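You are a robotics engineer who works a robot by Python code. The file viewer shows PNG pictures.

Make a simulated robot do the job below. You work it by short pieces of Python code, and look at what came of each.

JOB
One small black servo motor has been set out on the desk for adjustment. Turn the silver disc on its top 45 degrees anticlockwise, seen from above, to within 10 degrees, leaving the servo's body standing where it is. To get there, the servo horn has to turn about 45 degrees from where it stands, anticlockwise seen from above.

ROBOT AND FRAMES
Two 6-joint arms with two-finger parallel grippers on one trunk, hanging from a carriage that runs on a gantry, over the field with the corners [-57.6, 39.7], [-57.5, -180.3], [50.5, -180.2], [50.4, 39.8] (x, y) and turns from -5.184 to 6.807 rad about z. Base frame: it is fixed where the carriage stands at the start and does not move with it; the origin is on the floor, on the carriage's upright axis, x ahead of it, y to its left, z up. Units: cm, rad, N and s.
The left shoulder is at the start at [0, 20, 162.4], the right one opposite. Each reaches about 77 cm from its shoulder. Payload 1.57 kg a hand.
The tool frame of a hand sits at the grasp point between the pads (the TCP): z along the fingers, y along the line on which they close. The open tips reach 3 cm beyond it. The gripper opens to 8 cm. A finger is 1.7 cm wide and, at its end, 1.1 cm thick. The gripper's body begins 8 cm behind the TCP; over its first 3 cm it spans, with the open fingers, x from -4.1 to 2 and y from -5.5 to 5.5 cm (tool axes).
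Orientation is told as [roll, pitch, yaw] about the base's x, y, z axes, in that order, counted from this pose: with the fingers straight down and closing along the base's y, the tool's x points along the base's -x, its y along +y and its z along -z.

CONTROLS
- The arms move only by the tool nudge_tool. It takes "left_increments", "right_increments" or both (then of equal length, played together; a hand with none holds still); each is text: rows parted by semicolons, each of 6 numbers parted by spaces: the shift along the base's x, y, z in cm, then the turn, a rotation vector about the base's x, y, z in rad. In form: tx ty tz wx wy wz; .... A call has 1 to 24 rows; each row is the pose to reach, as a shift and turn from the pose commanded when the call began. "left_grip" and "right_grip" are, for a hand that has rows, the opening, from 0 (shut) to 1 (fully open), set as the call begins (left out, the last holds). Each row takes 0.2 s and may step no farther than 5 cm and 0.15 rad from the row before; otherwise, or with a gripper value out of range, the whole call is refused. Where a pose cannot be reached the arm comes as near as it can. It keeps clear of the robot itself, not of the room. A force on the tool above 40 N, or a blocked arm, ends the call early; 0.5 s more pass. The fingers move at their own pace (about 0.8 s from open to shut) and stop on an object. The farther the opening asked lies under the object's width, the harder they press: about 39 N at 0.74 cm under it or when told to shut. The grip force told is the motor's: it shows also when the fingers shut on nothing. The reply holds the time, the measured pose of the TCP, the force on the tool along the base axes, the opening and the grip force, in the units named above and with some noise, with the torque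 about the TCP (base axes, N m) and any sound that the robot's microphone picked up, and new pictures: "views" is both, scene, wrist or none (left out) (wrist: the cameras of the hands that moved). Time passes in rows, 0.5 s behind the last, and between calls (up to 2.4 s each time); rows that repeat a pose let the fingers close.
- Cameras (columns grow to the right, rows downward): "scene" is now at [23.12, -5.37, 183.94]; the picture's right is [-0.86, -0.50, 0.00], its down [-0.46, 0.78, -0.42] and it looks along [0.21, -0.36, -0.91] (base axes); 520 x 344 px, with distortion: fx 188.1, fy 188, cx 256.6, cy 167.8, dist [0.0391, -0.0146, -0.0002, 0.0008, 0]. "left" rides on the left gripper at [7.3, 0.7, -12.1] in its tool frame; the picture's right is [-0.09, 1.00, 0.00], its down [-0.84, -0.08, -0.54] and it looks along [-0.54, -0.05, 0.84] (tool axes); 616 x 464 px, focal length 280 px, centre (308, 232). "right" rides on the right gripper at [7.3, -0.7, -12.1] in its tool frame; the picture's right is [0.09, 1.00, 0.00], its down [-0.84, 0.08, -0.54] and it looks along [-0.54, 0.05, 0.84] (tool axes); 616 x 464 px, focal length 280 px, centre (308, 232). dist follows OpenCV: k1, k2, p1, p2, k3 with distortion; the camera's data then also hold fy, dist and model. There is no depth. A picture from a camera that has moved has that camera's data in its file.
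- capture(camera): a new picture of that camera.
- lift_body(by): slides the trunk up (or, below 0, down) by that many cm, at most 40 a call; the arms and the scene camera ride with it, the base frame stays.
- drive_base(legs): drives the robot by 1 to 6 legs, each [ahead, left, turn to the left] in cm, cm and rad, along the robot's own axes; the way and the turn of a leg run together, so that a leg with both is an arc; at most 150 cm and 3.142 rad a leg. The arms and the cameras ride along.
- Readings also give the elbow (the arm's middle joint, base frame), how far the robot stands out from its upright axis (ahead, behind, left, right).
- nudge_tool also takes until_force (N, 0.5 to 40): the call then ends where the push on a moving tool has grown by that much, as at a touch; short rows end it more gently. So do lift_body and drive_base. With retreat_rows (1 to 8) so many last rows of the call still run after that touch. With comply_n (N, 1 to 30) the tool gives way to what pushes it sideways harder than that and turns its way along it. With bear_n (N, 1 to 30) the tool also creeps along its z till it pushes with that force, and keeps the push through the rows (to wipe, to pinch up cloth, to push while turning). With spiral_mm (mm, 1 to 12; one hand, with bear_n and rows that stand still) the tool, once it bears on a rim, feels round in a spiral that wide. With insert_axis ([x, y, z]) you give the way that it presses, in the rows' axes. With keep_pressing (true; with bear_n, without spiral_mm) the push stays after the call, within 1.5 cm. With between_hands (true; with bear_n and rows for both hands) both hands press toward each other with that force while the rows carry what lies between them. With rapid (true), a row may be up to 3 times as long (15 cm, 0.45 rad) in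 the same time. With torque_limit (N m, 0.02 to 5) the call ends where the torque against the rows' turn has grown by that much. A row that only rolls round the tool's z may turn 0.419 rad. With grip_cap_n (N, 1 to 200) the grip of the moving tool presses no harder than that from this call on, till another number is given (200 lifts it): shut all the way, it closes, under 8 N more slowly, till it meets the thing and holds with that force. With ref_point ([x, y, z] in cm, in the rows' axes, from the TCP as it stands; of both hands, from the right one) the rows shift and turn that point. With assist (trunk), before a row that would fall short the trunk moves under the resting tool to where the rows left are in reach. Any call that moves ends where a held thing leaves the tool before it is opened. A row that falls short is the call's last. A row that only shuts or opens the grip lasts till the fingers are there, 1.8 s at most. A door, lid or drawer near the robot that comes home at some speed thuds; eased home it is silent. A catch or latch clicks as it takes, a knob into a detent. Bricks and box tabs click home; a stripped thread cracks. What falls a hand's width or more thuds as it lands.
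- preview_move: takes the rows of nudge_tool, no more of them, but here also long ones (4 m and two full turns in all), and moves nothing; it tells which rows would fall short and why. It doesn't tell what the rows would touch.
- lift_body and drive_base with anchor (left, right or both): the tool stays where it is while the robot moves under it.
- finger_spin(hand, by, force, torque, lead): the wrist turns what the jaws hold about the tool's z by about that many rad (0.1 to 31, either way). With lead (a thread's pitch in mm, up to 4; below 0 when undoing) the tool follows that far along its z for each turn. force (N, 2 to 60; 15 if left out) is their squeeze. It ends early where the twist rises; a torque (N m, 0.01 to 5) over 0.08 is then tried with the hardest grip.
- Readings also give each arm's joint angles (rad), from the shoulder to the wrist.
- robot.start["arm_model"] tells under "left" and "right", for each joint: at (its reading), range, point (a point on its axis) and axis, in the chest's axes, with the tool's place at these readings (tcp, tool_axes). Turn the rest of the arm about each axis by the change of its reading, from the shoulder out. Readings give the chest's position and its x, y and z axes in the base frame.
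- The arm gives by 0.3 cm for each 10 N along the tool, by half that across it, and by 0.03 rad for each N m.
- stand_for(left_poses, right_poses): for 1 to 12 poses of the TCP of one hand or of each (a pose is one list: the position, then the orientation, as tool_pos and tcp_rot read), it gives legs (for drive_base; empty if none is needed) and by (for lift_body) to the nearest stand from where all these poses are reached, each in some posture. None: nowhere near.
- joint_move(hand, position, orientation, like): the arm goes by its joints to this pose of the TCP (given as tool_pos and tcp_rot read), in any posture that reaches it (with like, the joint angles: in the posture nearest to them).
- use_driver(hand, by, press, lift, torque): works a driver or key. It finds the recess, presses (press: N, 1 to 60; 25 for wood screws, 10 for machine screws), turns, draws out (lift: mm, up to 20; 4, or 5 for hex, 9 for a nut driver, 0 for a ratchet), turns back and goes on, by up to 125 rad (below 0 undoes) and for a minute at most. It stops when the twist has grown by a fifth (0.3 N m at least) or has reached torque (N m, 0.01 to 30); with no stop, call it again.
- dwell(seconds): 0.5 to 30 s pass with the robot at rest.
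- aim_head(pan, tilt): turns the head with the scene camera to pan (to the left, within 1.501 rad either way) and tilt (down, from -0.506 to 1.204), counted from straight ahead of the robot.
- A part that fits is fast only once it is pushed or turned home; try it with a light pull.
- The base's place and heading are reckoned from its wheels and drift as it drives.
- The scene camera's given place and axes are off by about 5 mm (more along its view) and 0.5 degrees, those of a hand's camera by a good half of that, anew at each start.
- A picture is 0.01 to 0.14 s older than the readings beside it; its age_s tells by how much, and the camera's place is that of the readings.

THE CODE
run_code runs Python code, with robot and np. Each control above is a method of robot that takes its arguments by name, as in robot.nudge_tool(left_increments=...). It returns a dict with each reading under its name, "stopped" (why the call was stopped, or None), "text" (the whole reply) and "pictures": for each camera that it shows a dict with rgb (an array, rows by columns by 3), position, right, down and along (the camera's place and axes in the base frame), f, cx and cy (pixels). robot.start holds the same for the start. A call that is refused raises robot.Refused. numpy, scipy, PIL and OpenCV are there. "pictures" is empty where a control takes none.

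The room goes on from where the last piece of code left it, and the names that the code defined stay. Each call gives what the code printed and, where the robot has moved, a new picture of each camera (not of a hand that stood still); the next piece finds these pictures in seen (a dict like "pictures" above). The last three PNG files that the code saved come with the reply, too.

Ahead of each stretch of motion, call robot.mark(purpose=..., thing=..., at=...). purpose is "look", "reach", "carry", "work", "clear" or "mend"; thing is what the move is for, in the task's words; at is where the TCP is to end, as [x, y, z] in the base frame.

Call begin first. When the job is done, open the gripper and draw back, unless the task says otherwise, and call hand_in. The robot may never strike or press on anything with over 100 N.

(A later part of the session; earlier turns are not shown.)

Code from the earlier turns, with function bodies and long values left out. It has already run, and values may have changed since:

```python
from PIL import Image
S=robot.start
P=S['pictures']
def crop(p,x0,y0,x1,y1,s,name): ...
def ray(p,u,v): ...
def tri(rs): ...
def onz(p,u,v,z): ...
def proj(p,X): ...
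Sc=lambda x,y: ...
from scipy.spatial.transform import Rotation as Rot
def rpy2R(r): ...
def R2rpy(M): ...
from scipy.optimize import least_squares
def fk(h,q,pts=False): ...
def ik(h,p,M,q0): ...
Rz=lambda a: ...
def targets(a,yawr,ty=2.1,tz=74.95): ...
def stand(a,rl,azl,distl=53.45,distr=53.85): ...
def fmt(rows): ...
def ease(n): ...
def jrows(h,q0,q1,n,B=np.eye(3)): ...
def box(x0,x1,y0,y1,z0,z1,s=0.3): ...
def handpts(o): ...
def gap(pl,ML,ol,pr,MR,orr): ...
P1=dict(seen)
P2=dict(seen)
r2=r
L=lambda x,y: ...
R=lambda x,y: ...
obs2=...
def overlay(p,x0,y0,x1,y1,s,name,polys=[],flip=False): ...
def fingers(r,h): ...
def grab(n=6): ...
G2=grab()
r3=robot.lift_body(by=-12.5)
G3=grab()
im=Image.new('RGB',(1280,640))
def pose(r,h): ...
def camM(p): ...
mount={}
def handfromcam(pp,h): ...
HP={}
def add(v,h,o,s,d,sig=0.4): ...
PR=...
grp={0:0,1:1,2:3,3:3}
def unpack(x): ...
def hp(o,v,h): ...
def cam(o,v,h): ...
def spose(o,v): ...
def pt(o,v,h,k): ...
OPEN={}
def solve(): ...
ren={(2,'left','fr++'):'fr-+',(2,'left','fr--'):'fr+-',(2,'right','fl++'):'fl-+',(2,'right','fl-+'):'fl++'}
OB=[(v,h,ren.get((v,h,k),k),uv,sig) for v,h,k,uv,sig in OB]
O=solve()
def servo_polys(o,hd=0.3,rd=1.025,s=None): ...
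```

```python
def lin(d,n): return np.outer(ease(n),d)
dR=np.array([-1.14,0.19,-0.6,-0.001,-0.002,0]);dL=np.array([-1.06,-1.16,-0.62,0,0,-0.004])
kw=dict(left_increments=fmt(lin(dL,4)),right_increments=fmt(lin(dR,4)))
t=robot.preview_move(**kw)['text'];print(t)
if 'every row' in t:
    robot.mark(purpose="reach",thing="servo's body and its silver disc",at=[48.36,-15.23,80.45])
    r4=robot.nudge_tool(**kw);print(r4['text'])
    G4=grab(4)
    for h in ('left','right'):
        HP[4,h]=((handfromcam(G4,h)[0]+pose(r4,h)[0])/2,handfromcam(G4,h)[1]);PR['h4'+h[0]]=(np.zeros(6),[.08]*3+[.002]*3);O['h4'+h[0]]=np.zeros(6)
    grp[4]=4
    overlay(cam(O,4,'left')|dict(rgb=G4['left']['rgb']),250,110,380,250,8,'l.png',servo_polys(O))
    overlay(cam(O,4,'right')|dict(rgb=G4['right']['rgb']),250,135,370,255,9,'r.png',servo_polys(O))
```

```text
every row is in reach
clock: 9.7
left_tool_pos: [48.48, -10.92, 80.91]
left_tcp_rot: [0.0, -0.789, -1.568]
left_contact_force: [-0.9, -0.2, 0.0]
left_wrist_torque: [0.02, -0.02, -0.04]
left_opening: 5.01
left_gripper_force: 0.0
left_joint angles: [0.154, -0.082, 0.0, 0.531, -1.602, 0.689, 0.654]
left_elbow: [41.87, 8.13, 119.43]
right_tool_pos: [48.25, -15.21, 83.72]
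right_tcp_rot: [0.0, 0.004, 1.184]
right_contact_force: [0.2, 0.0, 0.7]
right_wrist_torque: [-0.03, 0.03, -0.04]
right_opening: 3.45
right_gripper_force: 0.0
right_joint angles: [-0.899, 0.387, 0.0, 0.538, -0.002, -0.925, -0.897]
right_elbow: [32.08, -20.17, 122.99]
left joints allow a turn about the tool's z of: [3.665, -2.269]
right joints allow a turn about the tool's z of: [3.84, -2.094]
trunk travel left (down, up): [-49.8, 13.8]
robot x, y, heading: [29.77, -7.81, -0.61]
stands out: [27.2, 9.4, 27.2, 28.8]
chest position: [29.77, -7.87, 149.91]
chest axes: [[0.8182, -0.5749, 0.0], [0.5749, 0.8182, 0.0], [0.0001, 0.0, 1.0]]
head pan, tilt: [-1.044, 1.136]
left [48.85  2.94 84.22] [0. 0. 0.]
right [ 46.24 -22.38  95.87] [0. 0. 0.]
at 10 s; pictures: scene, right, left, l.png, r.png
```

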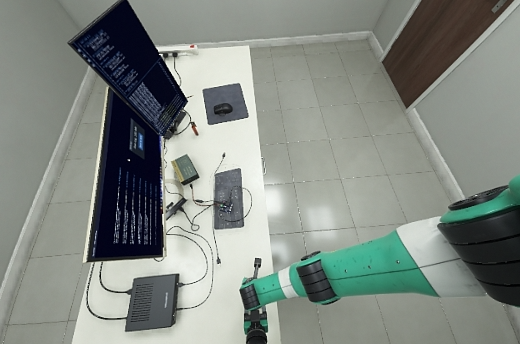

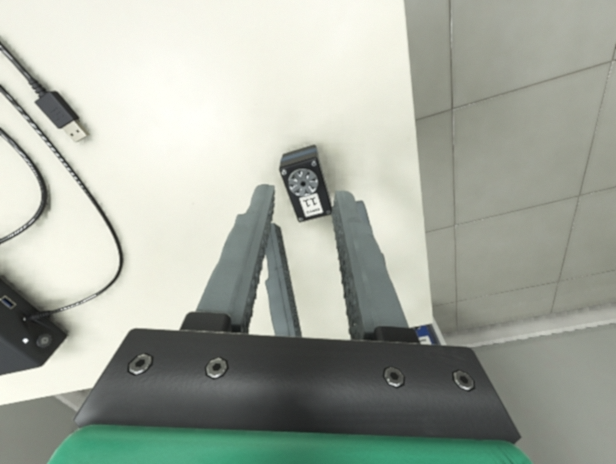

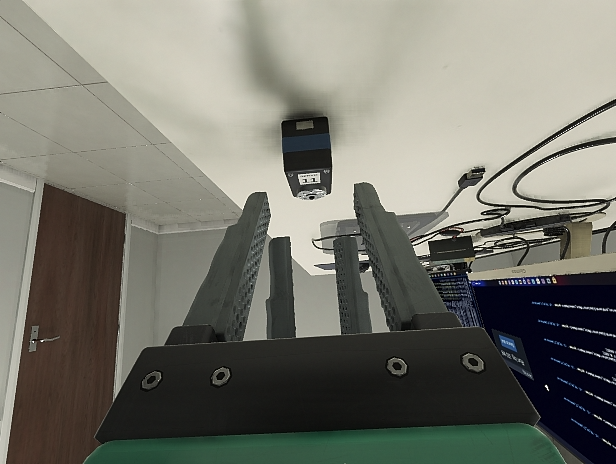

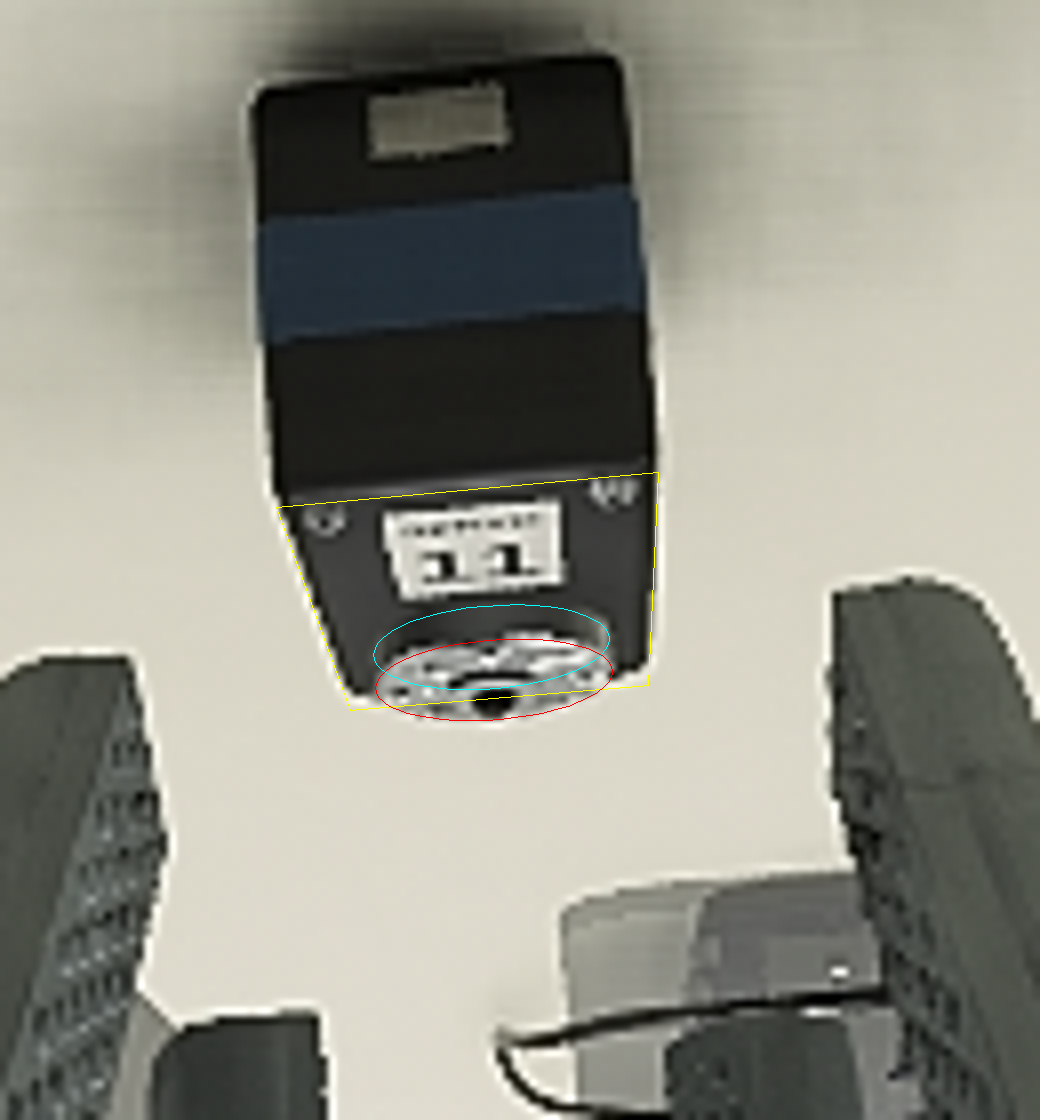

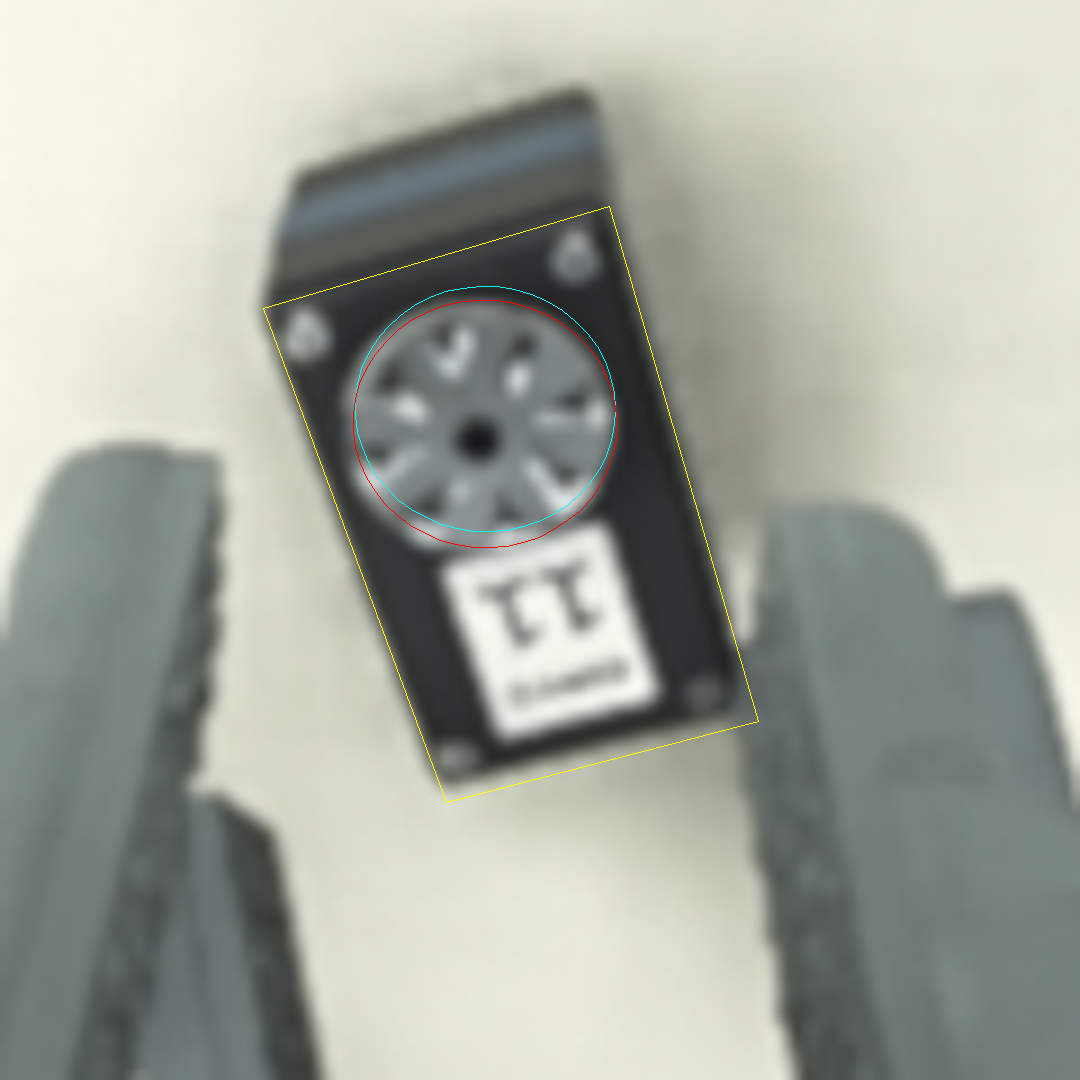

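```python
add(4,'left',(250,110),8,dict(mp=(325,520),pp=(614,491),c=(494,702),lmp=(383,516),lpp=(559,499),lpm=(564,583),lmm=(402,600)))
add(4,'right',(250,135),9,dict(mm=(575,260),pm=(307,338),pp=(457,755),mp=(703,692),c=(479,441),lpm=(441,568),lmm=(606,522),lpp=(502,742),lmp=(661,698)))
add(4,'left',(250,110),8,{'fr-+':(319,1014),'fr+-':(665,1047)},0.7)
robot.mark(purpose="reach",thing="servo's body and its silver disc",at=[48.36,-15.23,80.5])
r5=robot.lift_body(by=-3.22);print(r5['text'])
G5=grab(4)
def newview(v,G,r):
    for h in ('left','right'):
        HP[v,h]=((handfromcam(G,h)[0]+pose(r,h)[0])/2,handfromcam(G,h)[1]);PR['h%d'%v+h[0]]=(np.zeros(6),[.08]*3+[.002]*3);O['h%d'%v+h[0]]=np.zeros(6)
        OPEN[v,h]=r[h+'_opening']
    grp[v]=v
newview(5,G5,r5)
crop(G5['left'],265,195,365,255,13,'l.png')
crop(G5['right'],255,155,355,255,11,'r.png')
```

```text
clock: 10.7
left_tool_pos: [48.44, -11.11, 77.8]
left_tcp_rot: [-0.002, -0.791, -1.568]
left_contact_force: [0.4, -0.1, 0.6]
left_wrist_torque: [-0.03, 0.0, -0.02]
left_opening: 5.01
left_gripper_force: 0.0
left_joint angles: [0.157, -0.087, 0.0, 0.541, -1.611, 0.691, 0.667]
left_elbow: [42.11, 8.39, 116.12]
right_tool_pos: [48.32, -15.35, 80.68]
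right_tcp_rot: [0.0, 0.004, 1.184]
right_contact_force: [-0.7, 0.1, 0.6]
right_wrist_torque: [0.01, -0.02, -0.06]
right_opening: 3.45
right_gripper_force: 0.1
right_joint angles: [-0.899, 0.387, 0.0, 0.541, -0.002, -0.929, -0.899]
right_elbow: [32.29, -19.75, 119.75]
trunk travel left (down, up): [-46.6, 17.0]
robot x, y, heading: [29.77, -7.81, -0.61]
stands out: [27.2, 9.4, 27.2, 28.8]
chest position: [29.8, -7.69, 146.62]
chest axes: [[0.8182, -0.5749, 0.0], [0.5749, 0.8182, 0.0], [0.0, 0.0, 1.0]]
head pan, tilt: [-1.044, 1.136]
left [48.92  2.93 81.09] [0. 0. 0.]
right [ 46.24 -22.42  92.73] [0. 0. 0.]
at 11 s; pictures: scene, right, left, l.png, r.png
```

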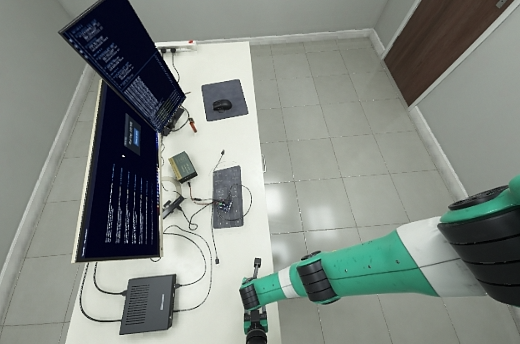

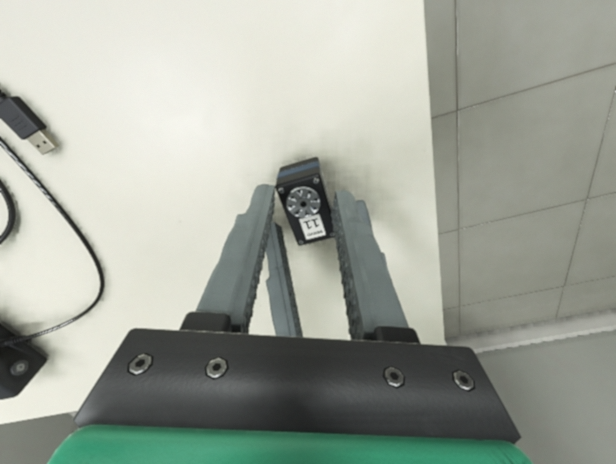

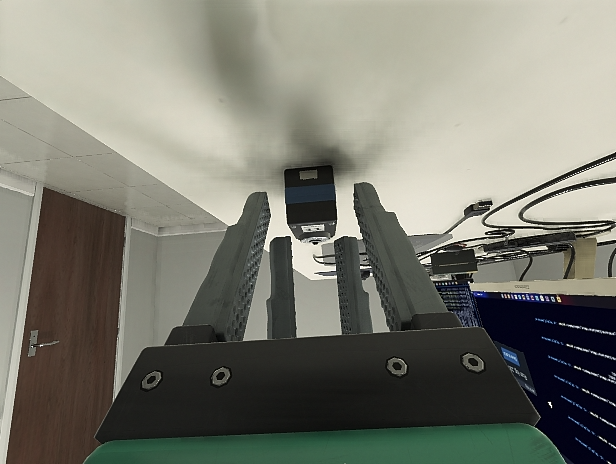

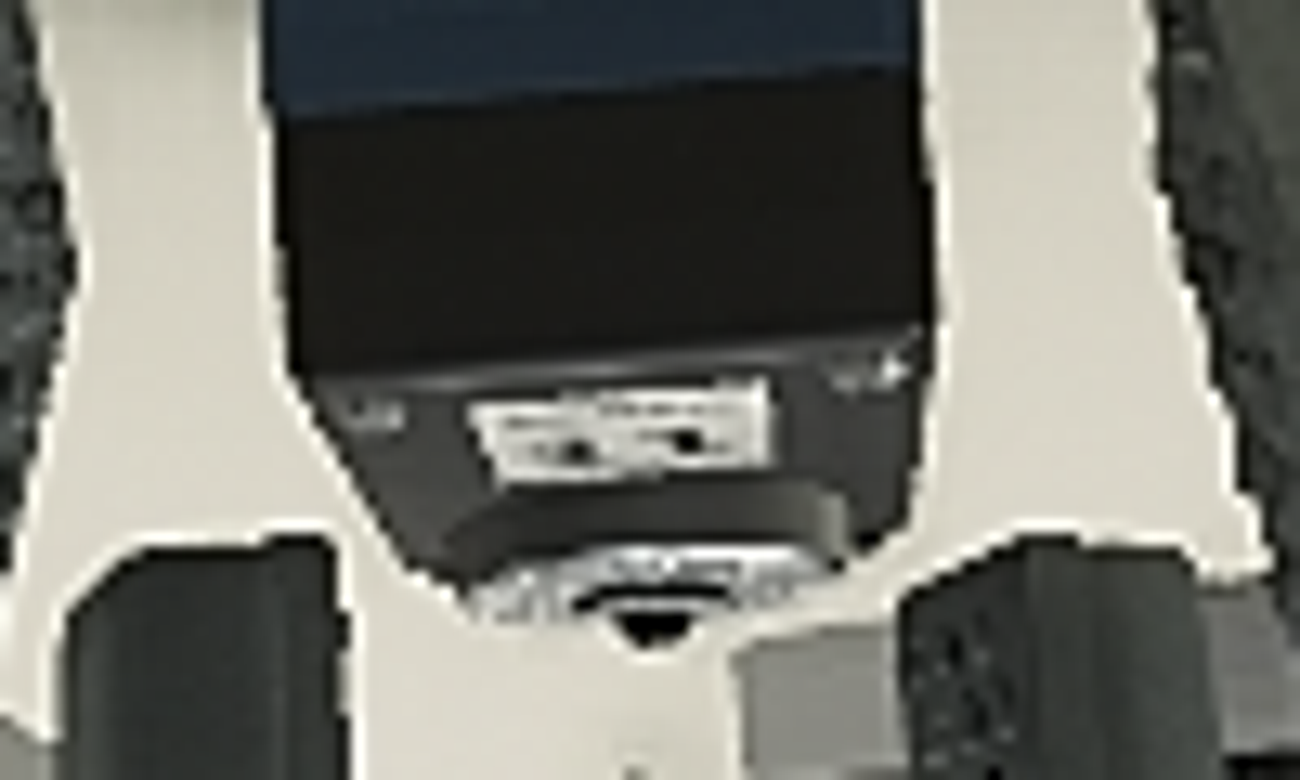

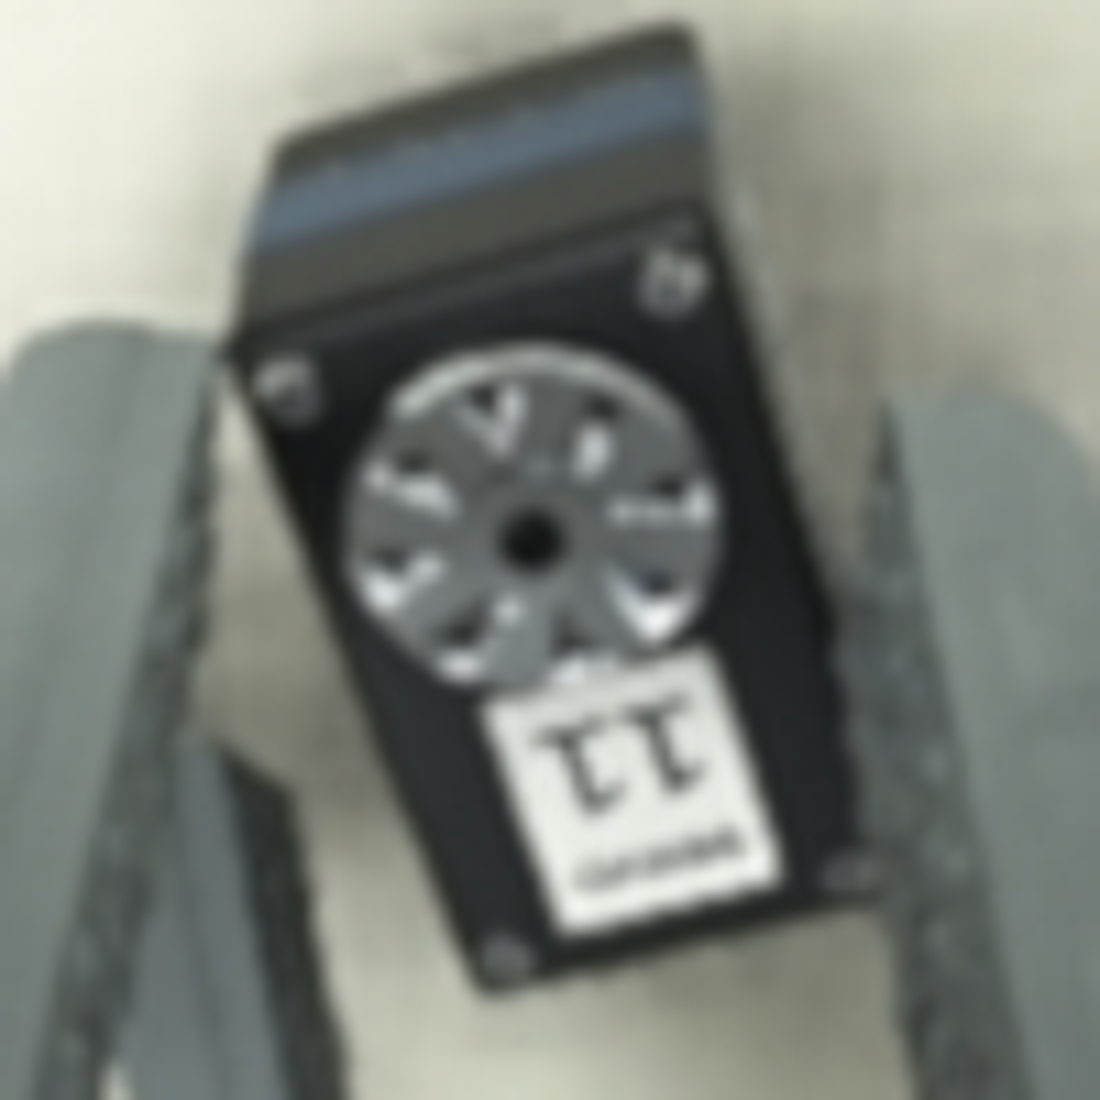

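```python
add(5,'left',(265,195),13,dict(mp=(374,413),pp=(869,372),c=(655,632),lmp=(468,406),lpp=(770,378),lpm=(773,465),lmm=(499,487)))
add(5,'left',(265,195),13,{'fr-+':(338,537),'fr+-':(897,596),'fr--':(1022,537)},0.5)
add(5,'right',(255,155),11,dict(mm=(673,282),pm=(290,390),pp=(505,959),mp=(850,873),c=(535,542),lpm=(480,706),lmm=(712,643),lpp=(565,938),lmp=(786,880)))
O=solve()
def rel(o,v):
    for h in ('left','right'):
        p,M=hp(o,v,h);print(v,h,'tip rel disc centre/body top',p+M[:,2]*o['f'][1]-[o['s1'][0],o['s1'][1],o['zt'][0]],R2rpy(M))
rel(O,4);rel(O,5)
def fpolys(o,v,h,op=None):
    p,M=hp(o,v,h);w,z,e=o['f'];q=(OPEN[v,h] if op is None else op)/2+e
    return [((np.array([[w,q,2],[w,q,z],[-w,q,z],[-w,q,2]])*[1,sg,1])@M.T+p,'lime') for sg in (1,-1)]
overlay(cam(O,5,'left')|dict(rgb=G5['left']['rgb']),265,195,365,255,13,'l.png',servo_polys(O,.34)+fpolys(O,5,'right'))
overlay(cam(O,5,'right')|dict(rgb=G5['right']['rgb']),255,155,355,255,10,'r.png',servo_polys(O,.34)+fpolys(O,5,'right'))
```

```text
ml [-0.152 -0.182 -0.207 -0.    -0.001  0.003] +- [0.025 0.044 0.087 0.002 0.002 0.001]
mr [ 0.184 -0.172 -0.188  0.002  0.004  0.001] +- [0.024 0.044 0.084 0.002 0.002 0.002]
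s0 [ 48.45  -15.119  -0.002] +- [0.104 0.095 0.015]
s1 [ 48.378 -15.252   0.   ] +- [0.032 0.042 0.003]
zt [77.29] +- [0.058]
g [ 1.082 -1.007  2.904  0.558  0.678  1.187  2.857  1.381 -1.297  3.328
  3.313] +- [0.007 0.017 0.02  0.015 0.005 0.017 0.02  0.027 0.044 0.09  0.064]
f [0.829 3.042 0.075] +- [0.016 0.058 0.013]
sc [ 1.85  -8.768  1.899  3.46 ] +- [0.138 0.11  0.046 0.084]
fo [-0.     0.002] +- [0.003 0.003]
h0l [ 0.008  0.01  -0.003  0.    -0.     0.001] +- [0.057 0.058 0.057 0.002 0.002 0.002]
h0r [ 0.01   0.022  0.018  0.001 -0.001  0.   ] +- [0.057 0.058 0.058 0.002 0.002 0.002]
h1l [-0.017 -0.032  0.02  -0.001 -0.    -0.002] +- [0.058 0.058 0.057 0.002 0.002 0.002]
h1r [ 0. -0.  0. -0.  0. -0.] +- [0.06  0.06  0.06  0.002 0.002 0.002]
h3l [ 0.066  0.001 -0.014  0.002  0.003 -0.   ] +- [0.032 0.044 0.033 0.002 0.001 0.002]
h3r [-0.038 -0.025 -0.028  0.002  0.     0.   ] +- [0.033 0.039 0.039 0.002 0.001 0.002]
h4l [ 0.021 -0.011  0.067 -0.    -0.    -0.   ] +- [0.033 0.068 0.041 0.002 0.002 0.002]
h4r [-0.042 -0.037  0.026  0.     0.     0.   ] +- [0.034 0.042 0.041 0.002 0.002 0.002]
h5l [-0.017  0.009 -0.018  0.001 -0.    -0.   ] +- [0.032 0.07  0.036 0.002 0.002 0.002]
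h5r [-0.012  0.081 -0.062 -0.     0.     0.   ] +- [0.032 0.039 0.037 0.002 0.002 0.002]
rms 0.522034763374025 []
4 left tip rel disc centre/body top [-0.014  2.231  1.512] [-0.001 -0.787 -1.567]
4 right tip rel disc centre/body top [-0.129 -0.108  3.422] [-0.001  0.005  1.184]
5 left tip rel disc centre/body top [-0.023  2.149 -1.685] [-0.002 -0.788 -1.564]
5 right tip rel disc centre/body top [-0.059 -0.074  0.247] [-0.001  0.004  1.183]
at 11 s; pictures: l.png, r.png
```

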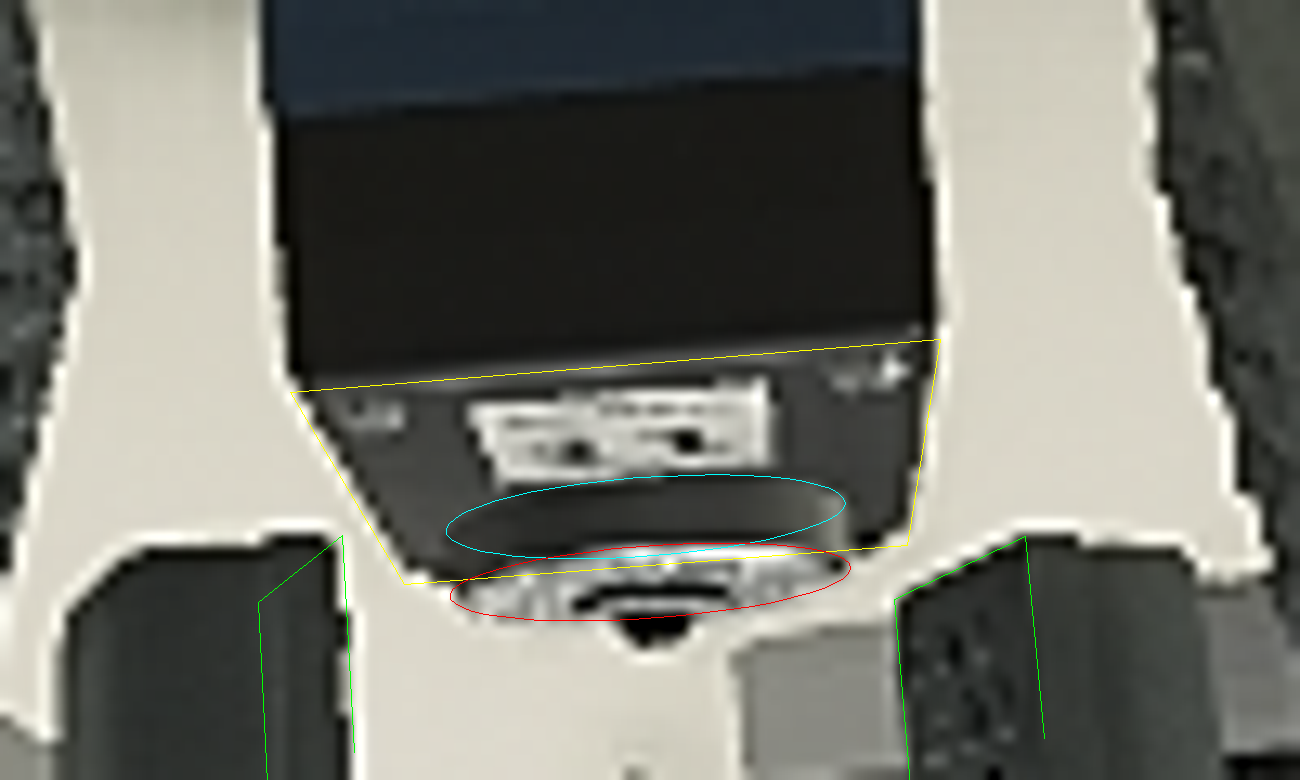

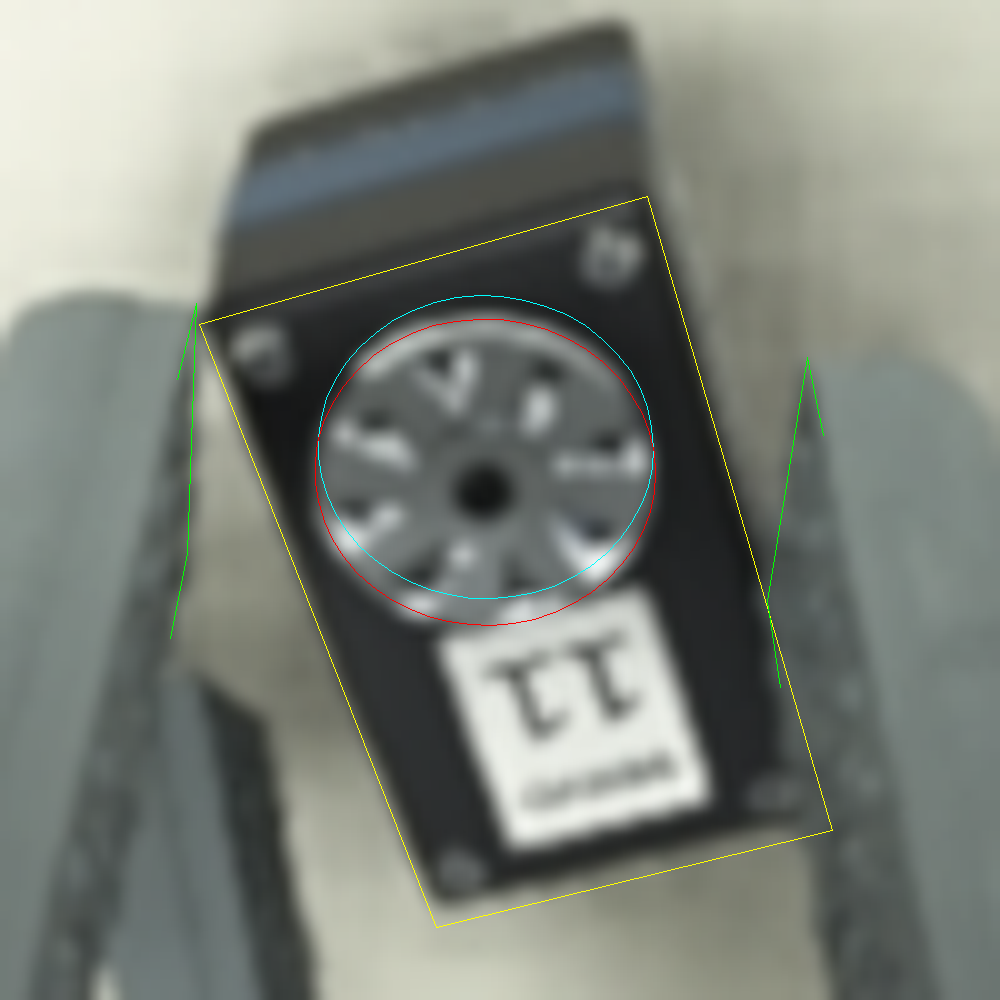

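```python
dR=np.array([0.05,0.06,-0.16,0,0,0])
rw=lin(dR,5)
robot.mark(purpose="reach",thing="servo's body (hold it still) and its silver disc",at=[48.38,-15.25,80.42])
r6=robot.nudge_tool(left_increments=fmt(0*rw),right_increments=fmt(rw),left_grip=0.0,grip_cap_n=22)
print(r6['text'])
G6=grab(4);newview(6,G6,r6)
crop(G6['left'],265,195,365,255,13,'l.png')
crop(G6['right'],255,155,355,255,11,'r.png')
```

```text
clock: 13.3
left_tool_pos: [48.46, -11.11, 77.8]
left_tcp_rot: [0.0, -0.791, -1.568]
left_contact_force: [0.2, 0.2, 0.4]
left_wrist_torque: [0.01, -0.01, 0.01]
left_opening: 2.77
left_gripper_force: 19.0
left_joint angles: [0.155, -0.086, 0.0, 0.538, -1.609, 0.691, 0.661]
left_elbow: [41.72, 8.25, 116.27]
right_tool_pos: [48.26, -15.12, 80.42]
right_tcp_rot: [0.0, 0.002, 1.184]
right_contact_force: [0.1, 0.2, -0.2]
right_wrist_torque: [0.0, -0.01, -0.04]
right_opening: 3.44
right_gripper_force: 0.1
right_joint angles: [-0.901, 0.41, 0.0, 0.487, -0.002, -0.895, -0.895]
right_elbow: [32.85, -19.43, 120.07]
left joints allow a turn about the tool's z of: [3.665, -2.269]
right joints allow a turn about the tool's z of: [3.84, -2.094]
trunk travel left (down, up): [-46.6, 17.0]
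robot x, y, heading: [29.77, -7.81, -0.61]
stands out: [27.2, 9.4, 27.2, 28.8]
chest position: [29.8, -7.68, 146.63]
chest axes: [[0.8182, -0.5749, 0.0], [0.5749, 0.8182, 0.0], [0.0, 0.0, 1.0]]
head pan, tilt: [-1.044, 1.136]
left [48.94  2.93 81.1 ] [0. 0. 0.]
right [ 46.44 -22.31  92.61] [0. 0. 0.]
at 13 s; pictures: scene, left, l.png, r.png
```

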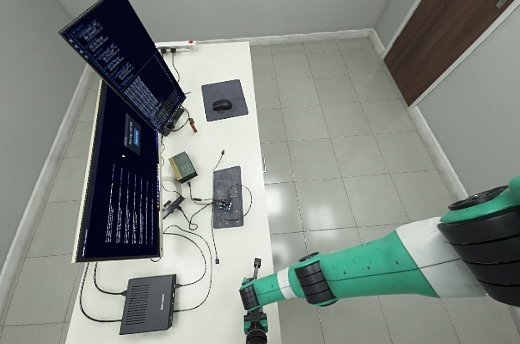

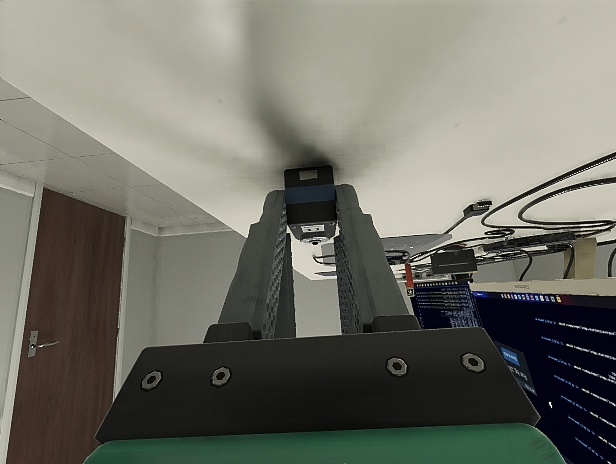

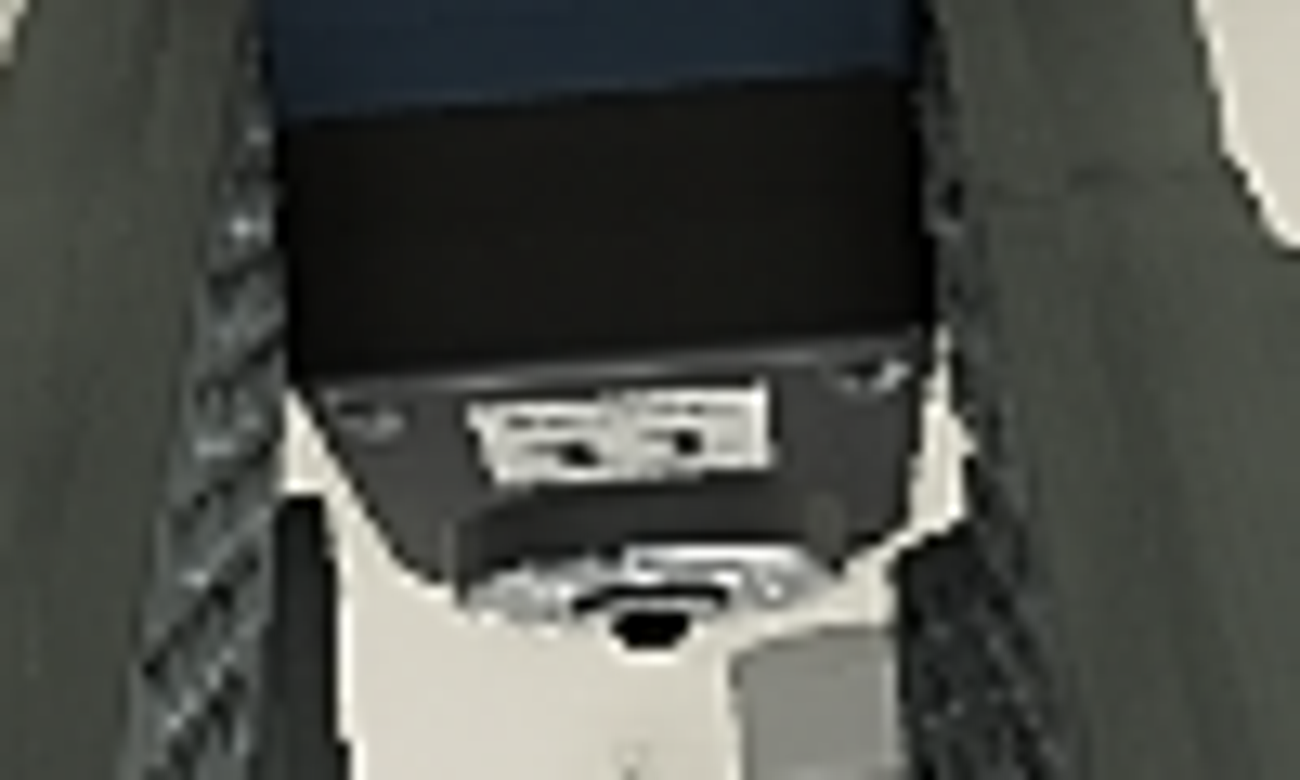

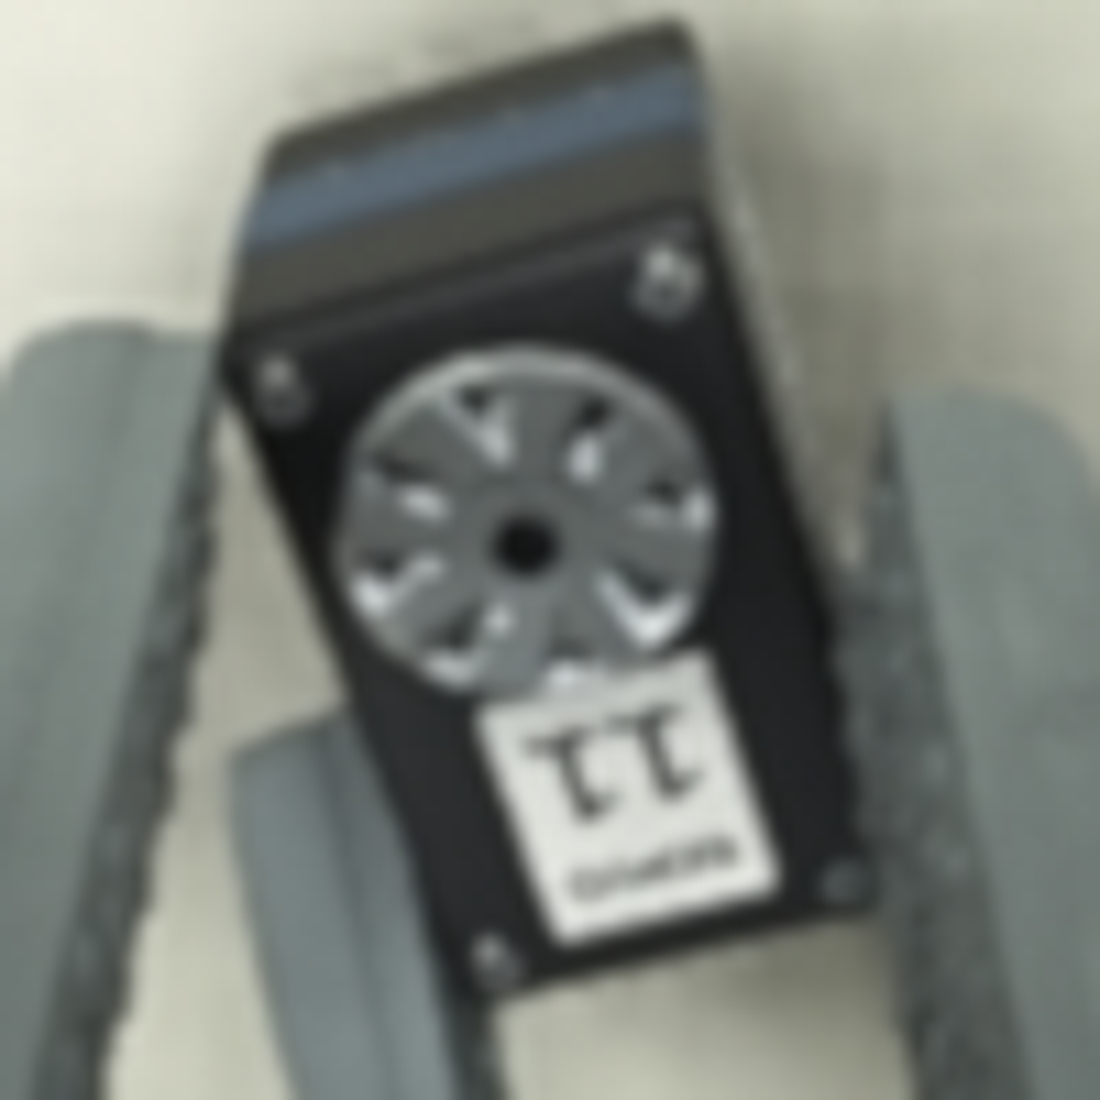

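```python
add(6,'left',(265,195),13,dict(mp=(372,416),pp=(868,374),c=(652,633),lmp=(468,407),lpp=(768,381),lpm=(771,467),lmm=(497,489)))
add(6,'left',(265,195),13,{'fr-+':(327,497),'fr+-':(893,556)},0.5)
add(6,'right',(255,155),11,dict(mm=(667,283),pm=(281,391),pp=(495,965),mp=(845,880),c=(526,545),lpm=(472,710),lmm=(705,648),lpp=(557,945),lmp=(781,886)))
import io,contextlib
with contextlib.redirect_stdout(io.StringIO()): O=solve()
rel(O,6)
robot.mark(purpose="reach",thing="silver disc (servo horn)",at=[48.38,-15.25,80.42])
r7=robot.nudge_tool(right_increments=fmt([[0,0,0.035,0,0,0]]*4),right_grip=0.0,grip_cap_n=22)
print(r7['text'])
G7=grab(4)
crop(G7['left'],265,195,365,255,13,'l.png')
crop(G7['right'],255,155,355,255,11,'r.png')
```

```text
6 left tip rel disc centre/body top [-0.013  2.14  -1.696] [-0.001 -0.788 -1.565]
6 right tip rel disc centre/body top [-0.071  0.023  0.044] [-0.001  0.003  1.186]
clock: 15.0
left_tool_pos: [48.44, -11.11, 77.8]
left_tcp_rot: [0.0, -0.791, -1.569]
left_contact_force: [-0.9, 0.5, 0.0]
left_mean force: [-1.23, 0.24, 0.31]
left_wrist_torque: [0.03, -0.01, -0.01]
left_opening: 2.77
left_gripper_force: 18.8
left_joint angles: [0.157, -0.086, 0.0, 0.538, -1.609, 0.691, 0.661]
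left_elbow: [41.72, 8.25, 116.27]
right_tool_pos: [48.31, -15.13, 80.43]
right_tcp_rot: [0.0, 0.002, 1.184]
right_contact_force: [0.1, 0.0, -0.4]
right_mean force: [0.54, -0.51, -0.1]
right_wrist_torque: [-0.01, -0.02, 0.03]
right_opening: 1.92
right_gripper_force: 23.8
right_joint angles: [-0.901, 0.41, 0.0, 0.485, -0.002, -0.894, -0.895]
right_elbow: [32.85, -19.43, 120.07]
right joints allow a turn about the tool's z of: [3.84, -2.094]
trunk travel left (down, up): [-46.6, 17.0]
robot x, y, heading: [29.77, -7.81, -0.61]
stands out: [27.2, 9.4, 27.2, 28.8]
chest position: [29.79, -7.68, 146.63]
chest axes: [[0.8182, -0.5749, 0.0], [0.5749, 0.8182, 0.0], [0.0, 0.0, 1.0]]
head pan, tilt: [-1.044, 1.136]
left [48.93  2.94 81.09] [0. 0. 0.]
right [ 46.47 -22.31  92.61] [0. 0. 0.]
at 15 s; pictures: scene, right, l.png, r.png
```

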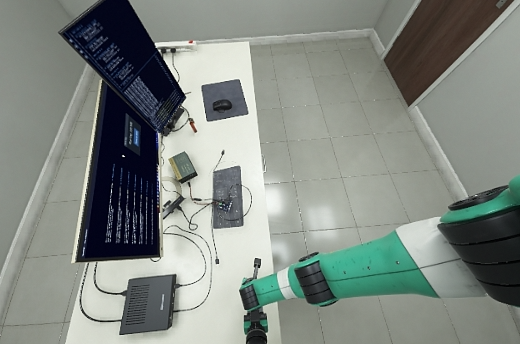

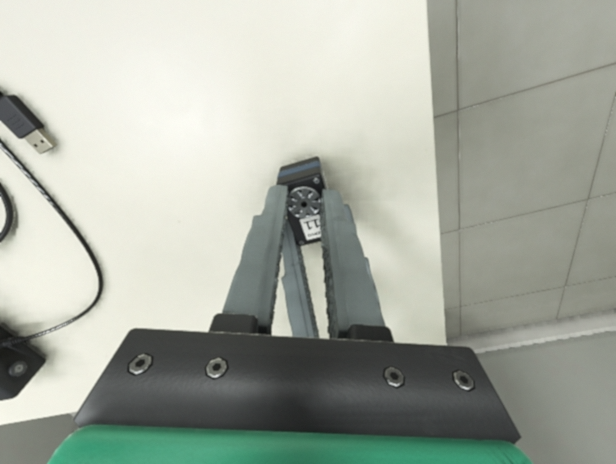

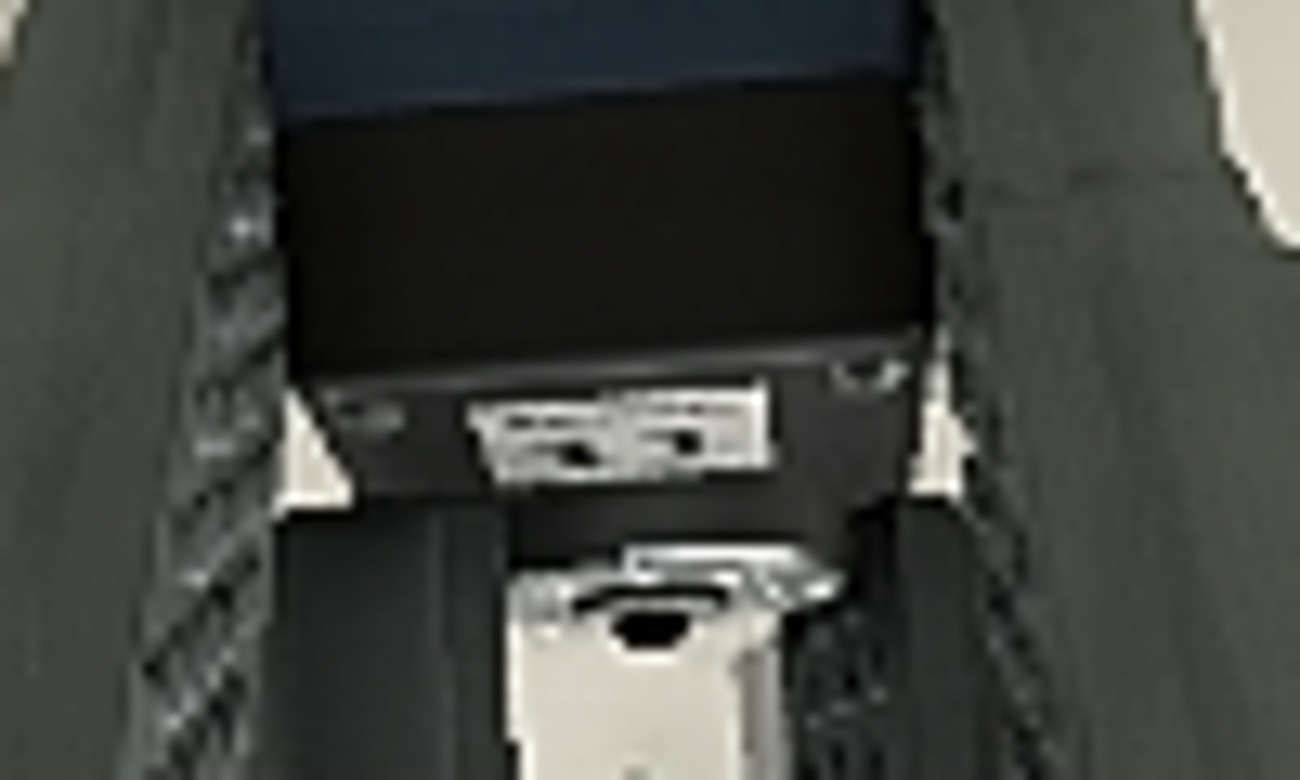

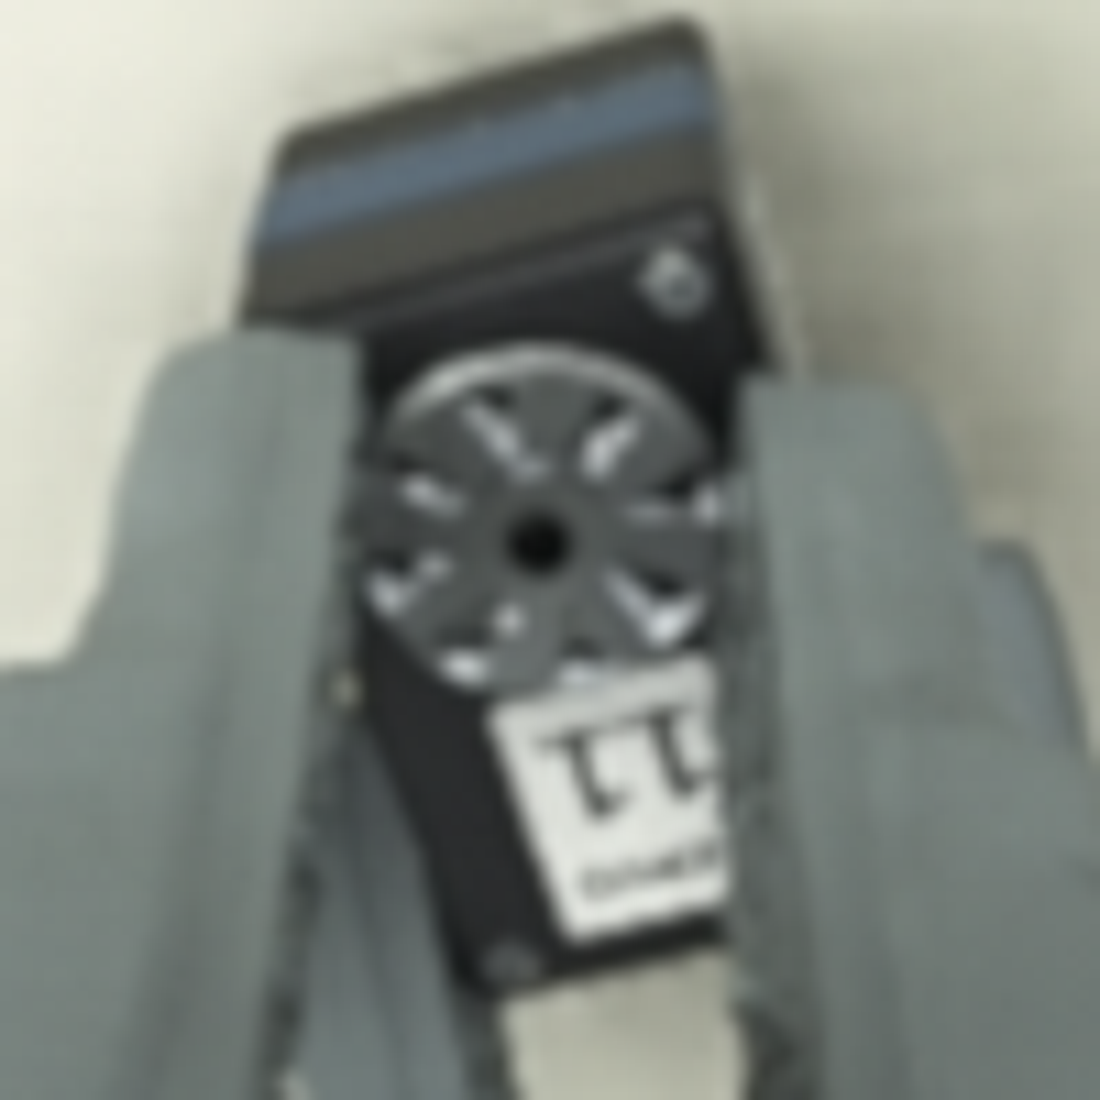

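```python
robot.mark(purpose="work",thing="silver disc (servo horn), 45 degrees anticlockwise",at=[48.35,-15.2,80.43])
rw=np.outer([.15,.4,.7,1],[0,0,0,0,0,0.39])
r8=robot.nudge_tool(right_increments=fmt(rw),torque_limit=0.6)
print(r8['text'])
G8=grab(4)
crop(G8['left'],265,195,365,255,13,'l.png')
crop(G8['right'],255,155,355,255,11,'r.png')
```

```text
clock: 16.3
left_tool_pos: [48.44, -11.11, 77.8]
left_tcp_rot: [0.0, -0.791, -1.569]
left_contact_force: [-0.9, 0.1, 0.0]
left_wrist_torque: [0.0, 0.0, 0.0]
left_opening: 2.77
left_gripper_force: 19.2
left_joint angles: [0.155, -0.086, 0.0, 0.538, -1.609, 0.691, 0.661]
left_elbow: [41.72, 8.25, 116.27]
right_tool_pos: [48.4, -15.25, 80.42]
right_tcp_rot: [-0.001, 0.0, 1.576]
right_contact_force: [0.8, -0.7, -0.1]
right_wrist_torque: [0.0, 0.01, -0.03]
right_opening: 1.92
right_gripper_force: 22.9
right_joint angles: [-0.901, 0.41, 0.0, 0.483, -0.002, -0.892, -1.288]
right_elbow: [32.85, -19.43, 120.07]
right joints allow a turn about the tool's z of: [4.189, -1.745]
trunk travel left (down, up): [-46.6, 17.0]
robot x, y, heading: [29.77, -7.81, -0.61]
stands out: [27.2, 9.4, 27.2, 28.8]
chest position: [29.79, -7.68, 146.63]
chest axes: [[0.8182, -0.5749, 0.0], [0.5749, 0.8182, 0.0], [0.0, 0.0, 1.0]]
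head pan, tilt: [-1.044, 1.136]
left [48.92  2.93 81.09] [0. 0. 0.]
right [ 49.2  -22.53  92.39] [0. 0. 0.]
at 16 s; pictures: scene, right, l.png, r.png
```

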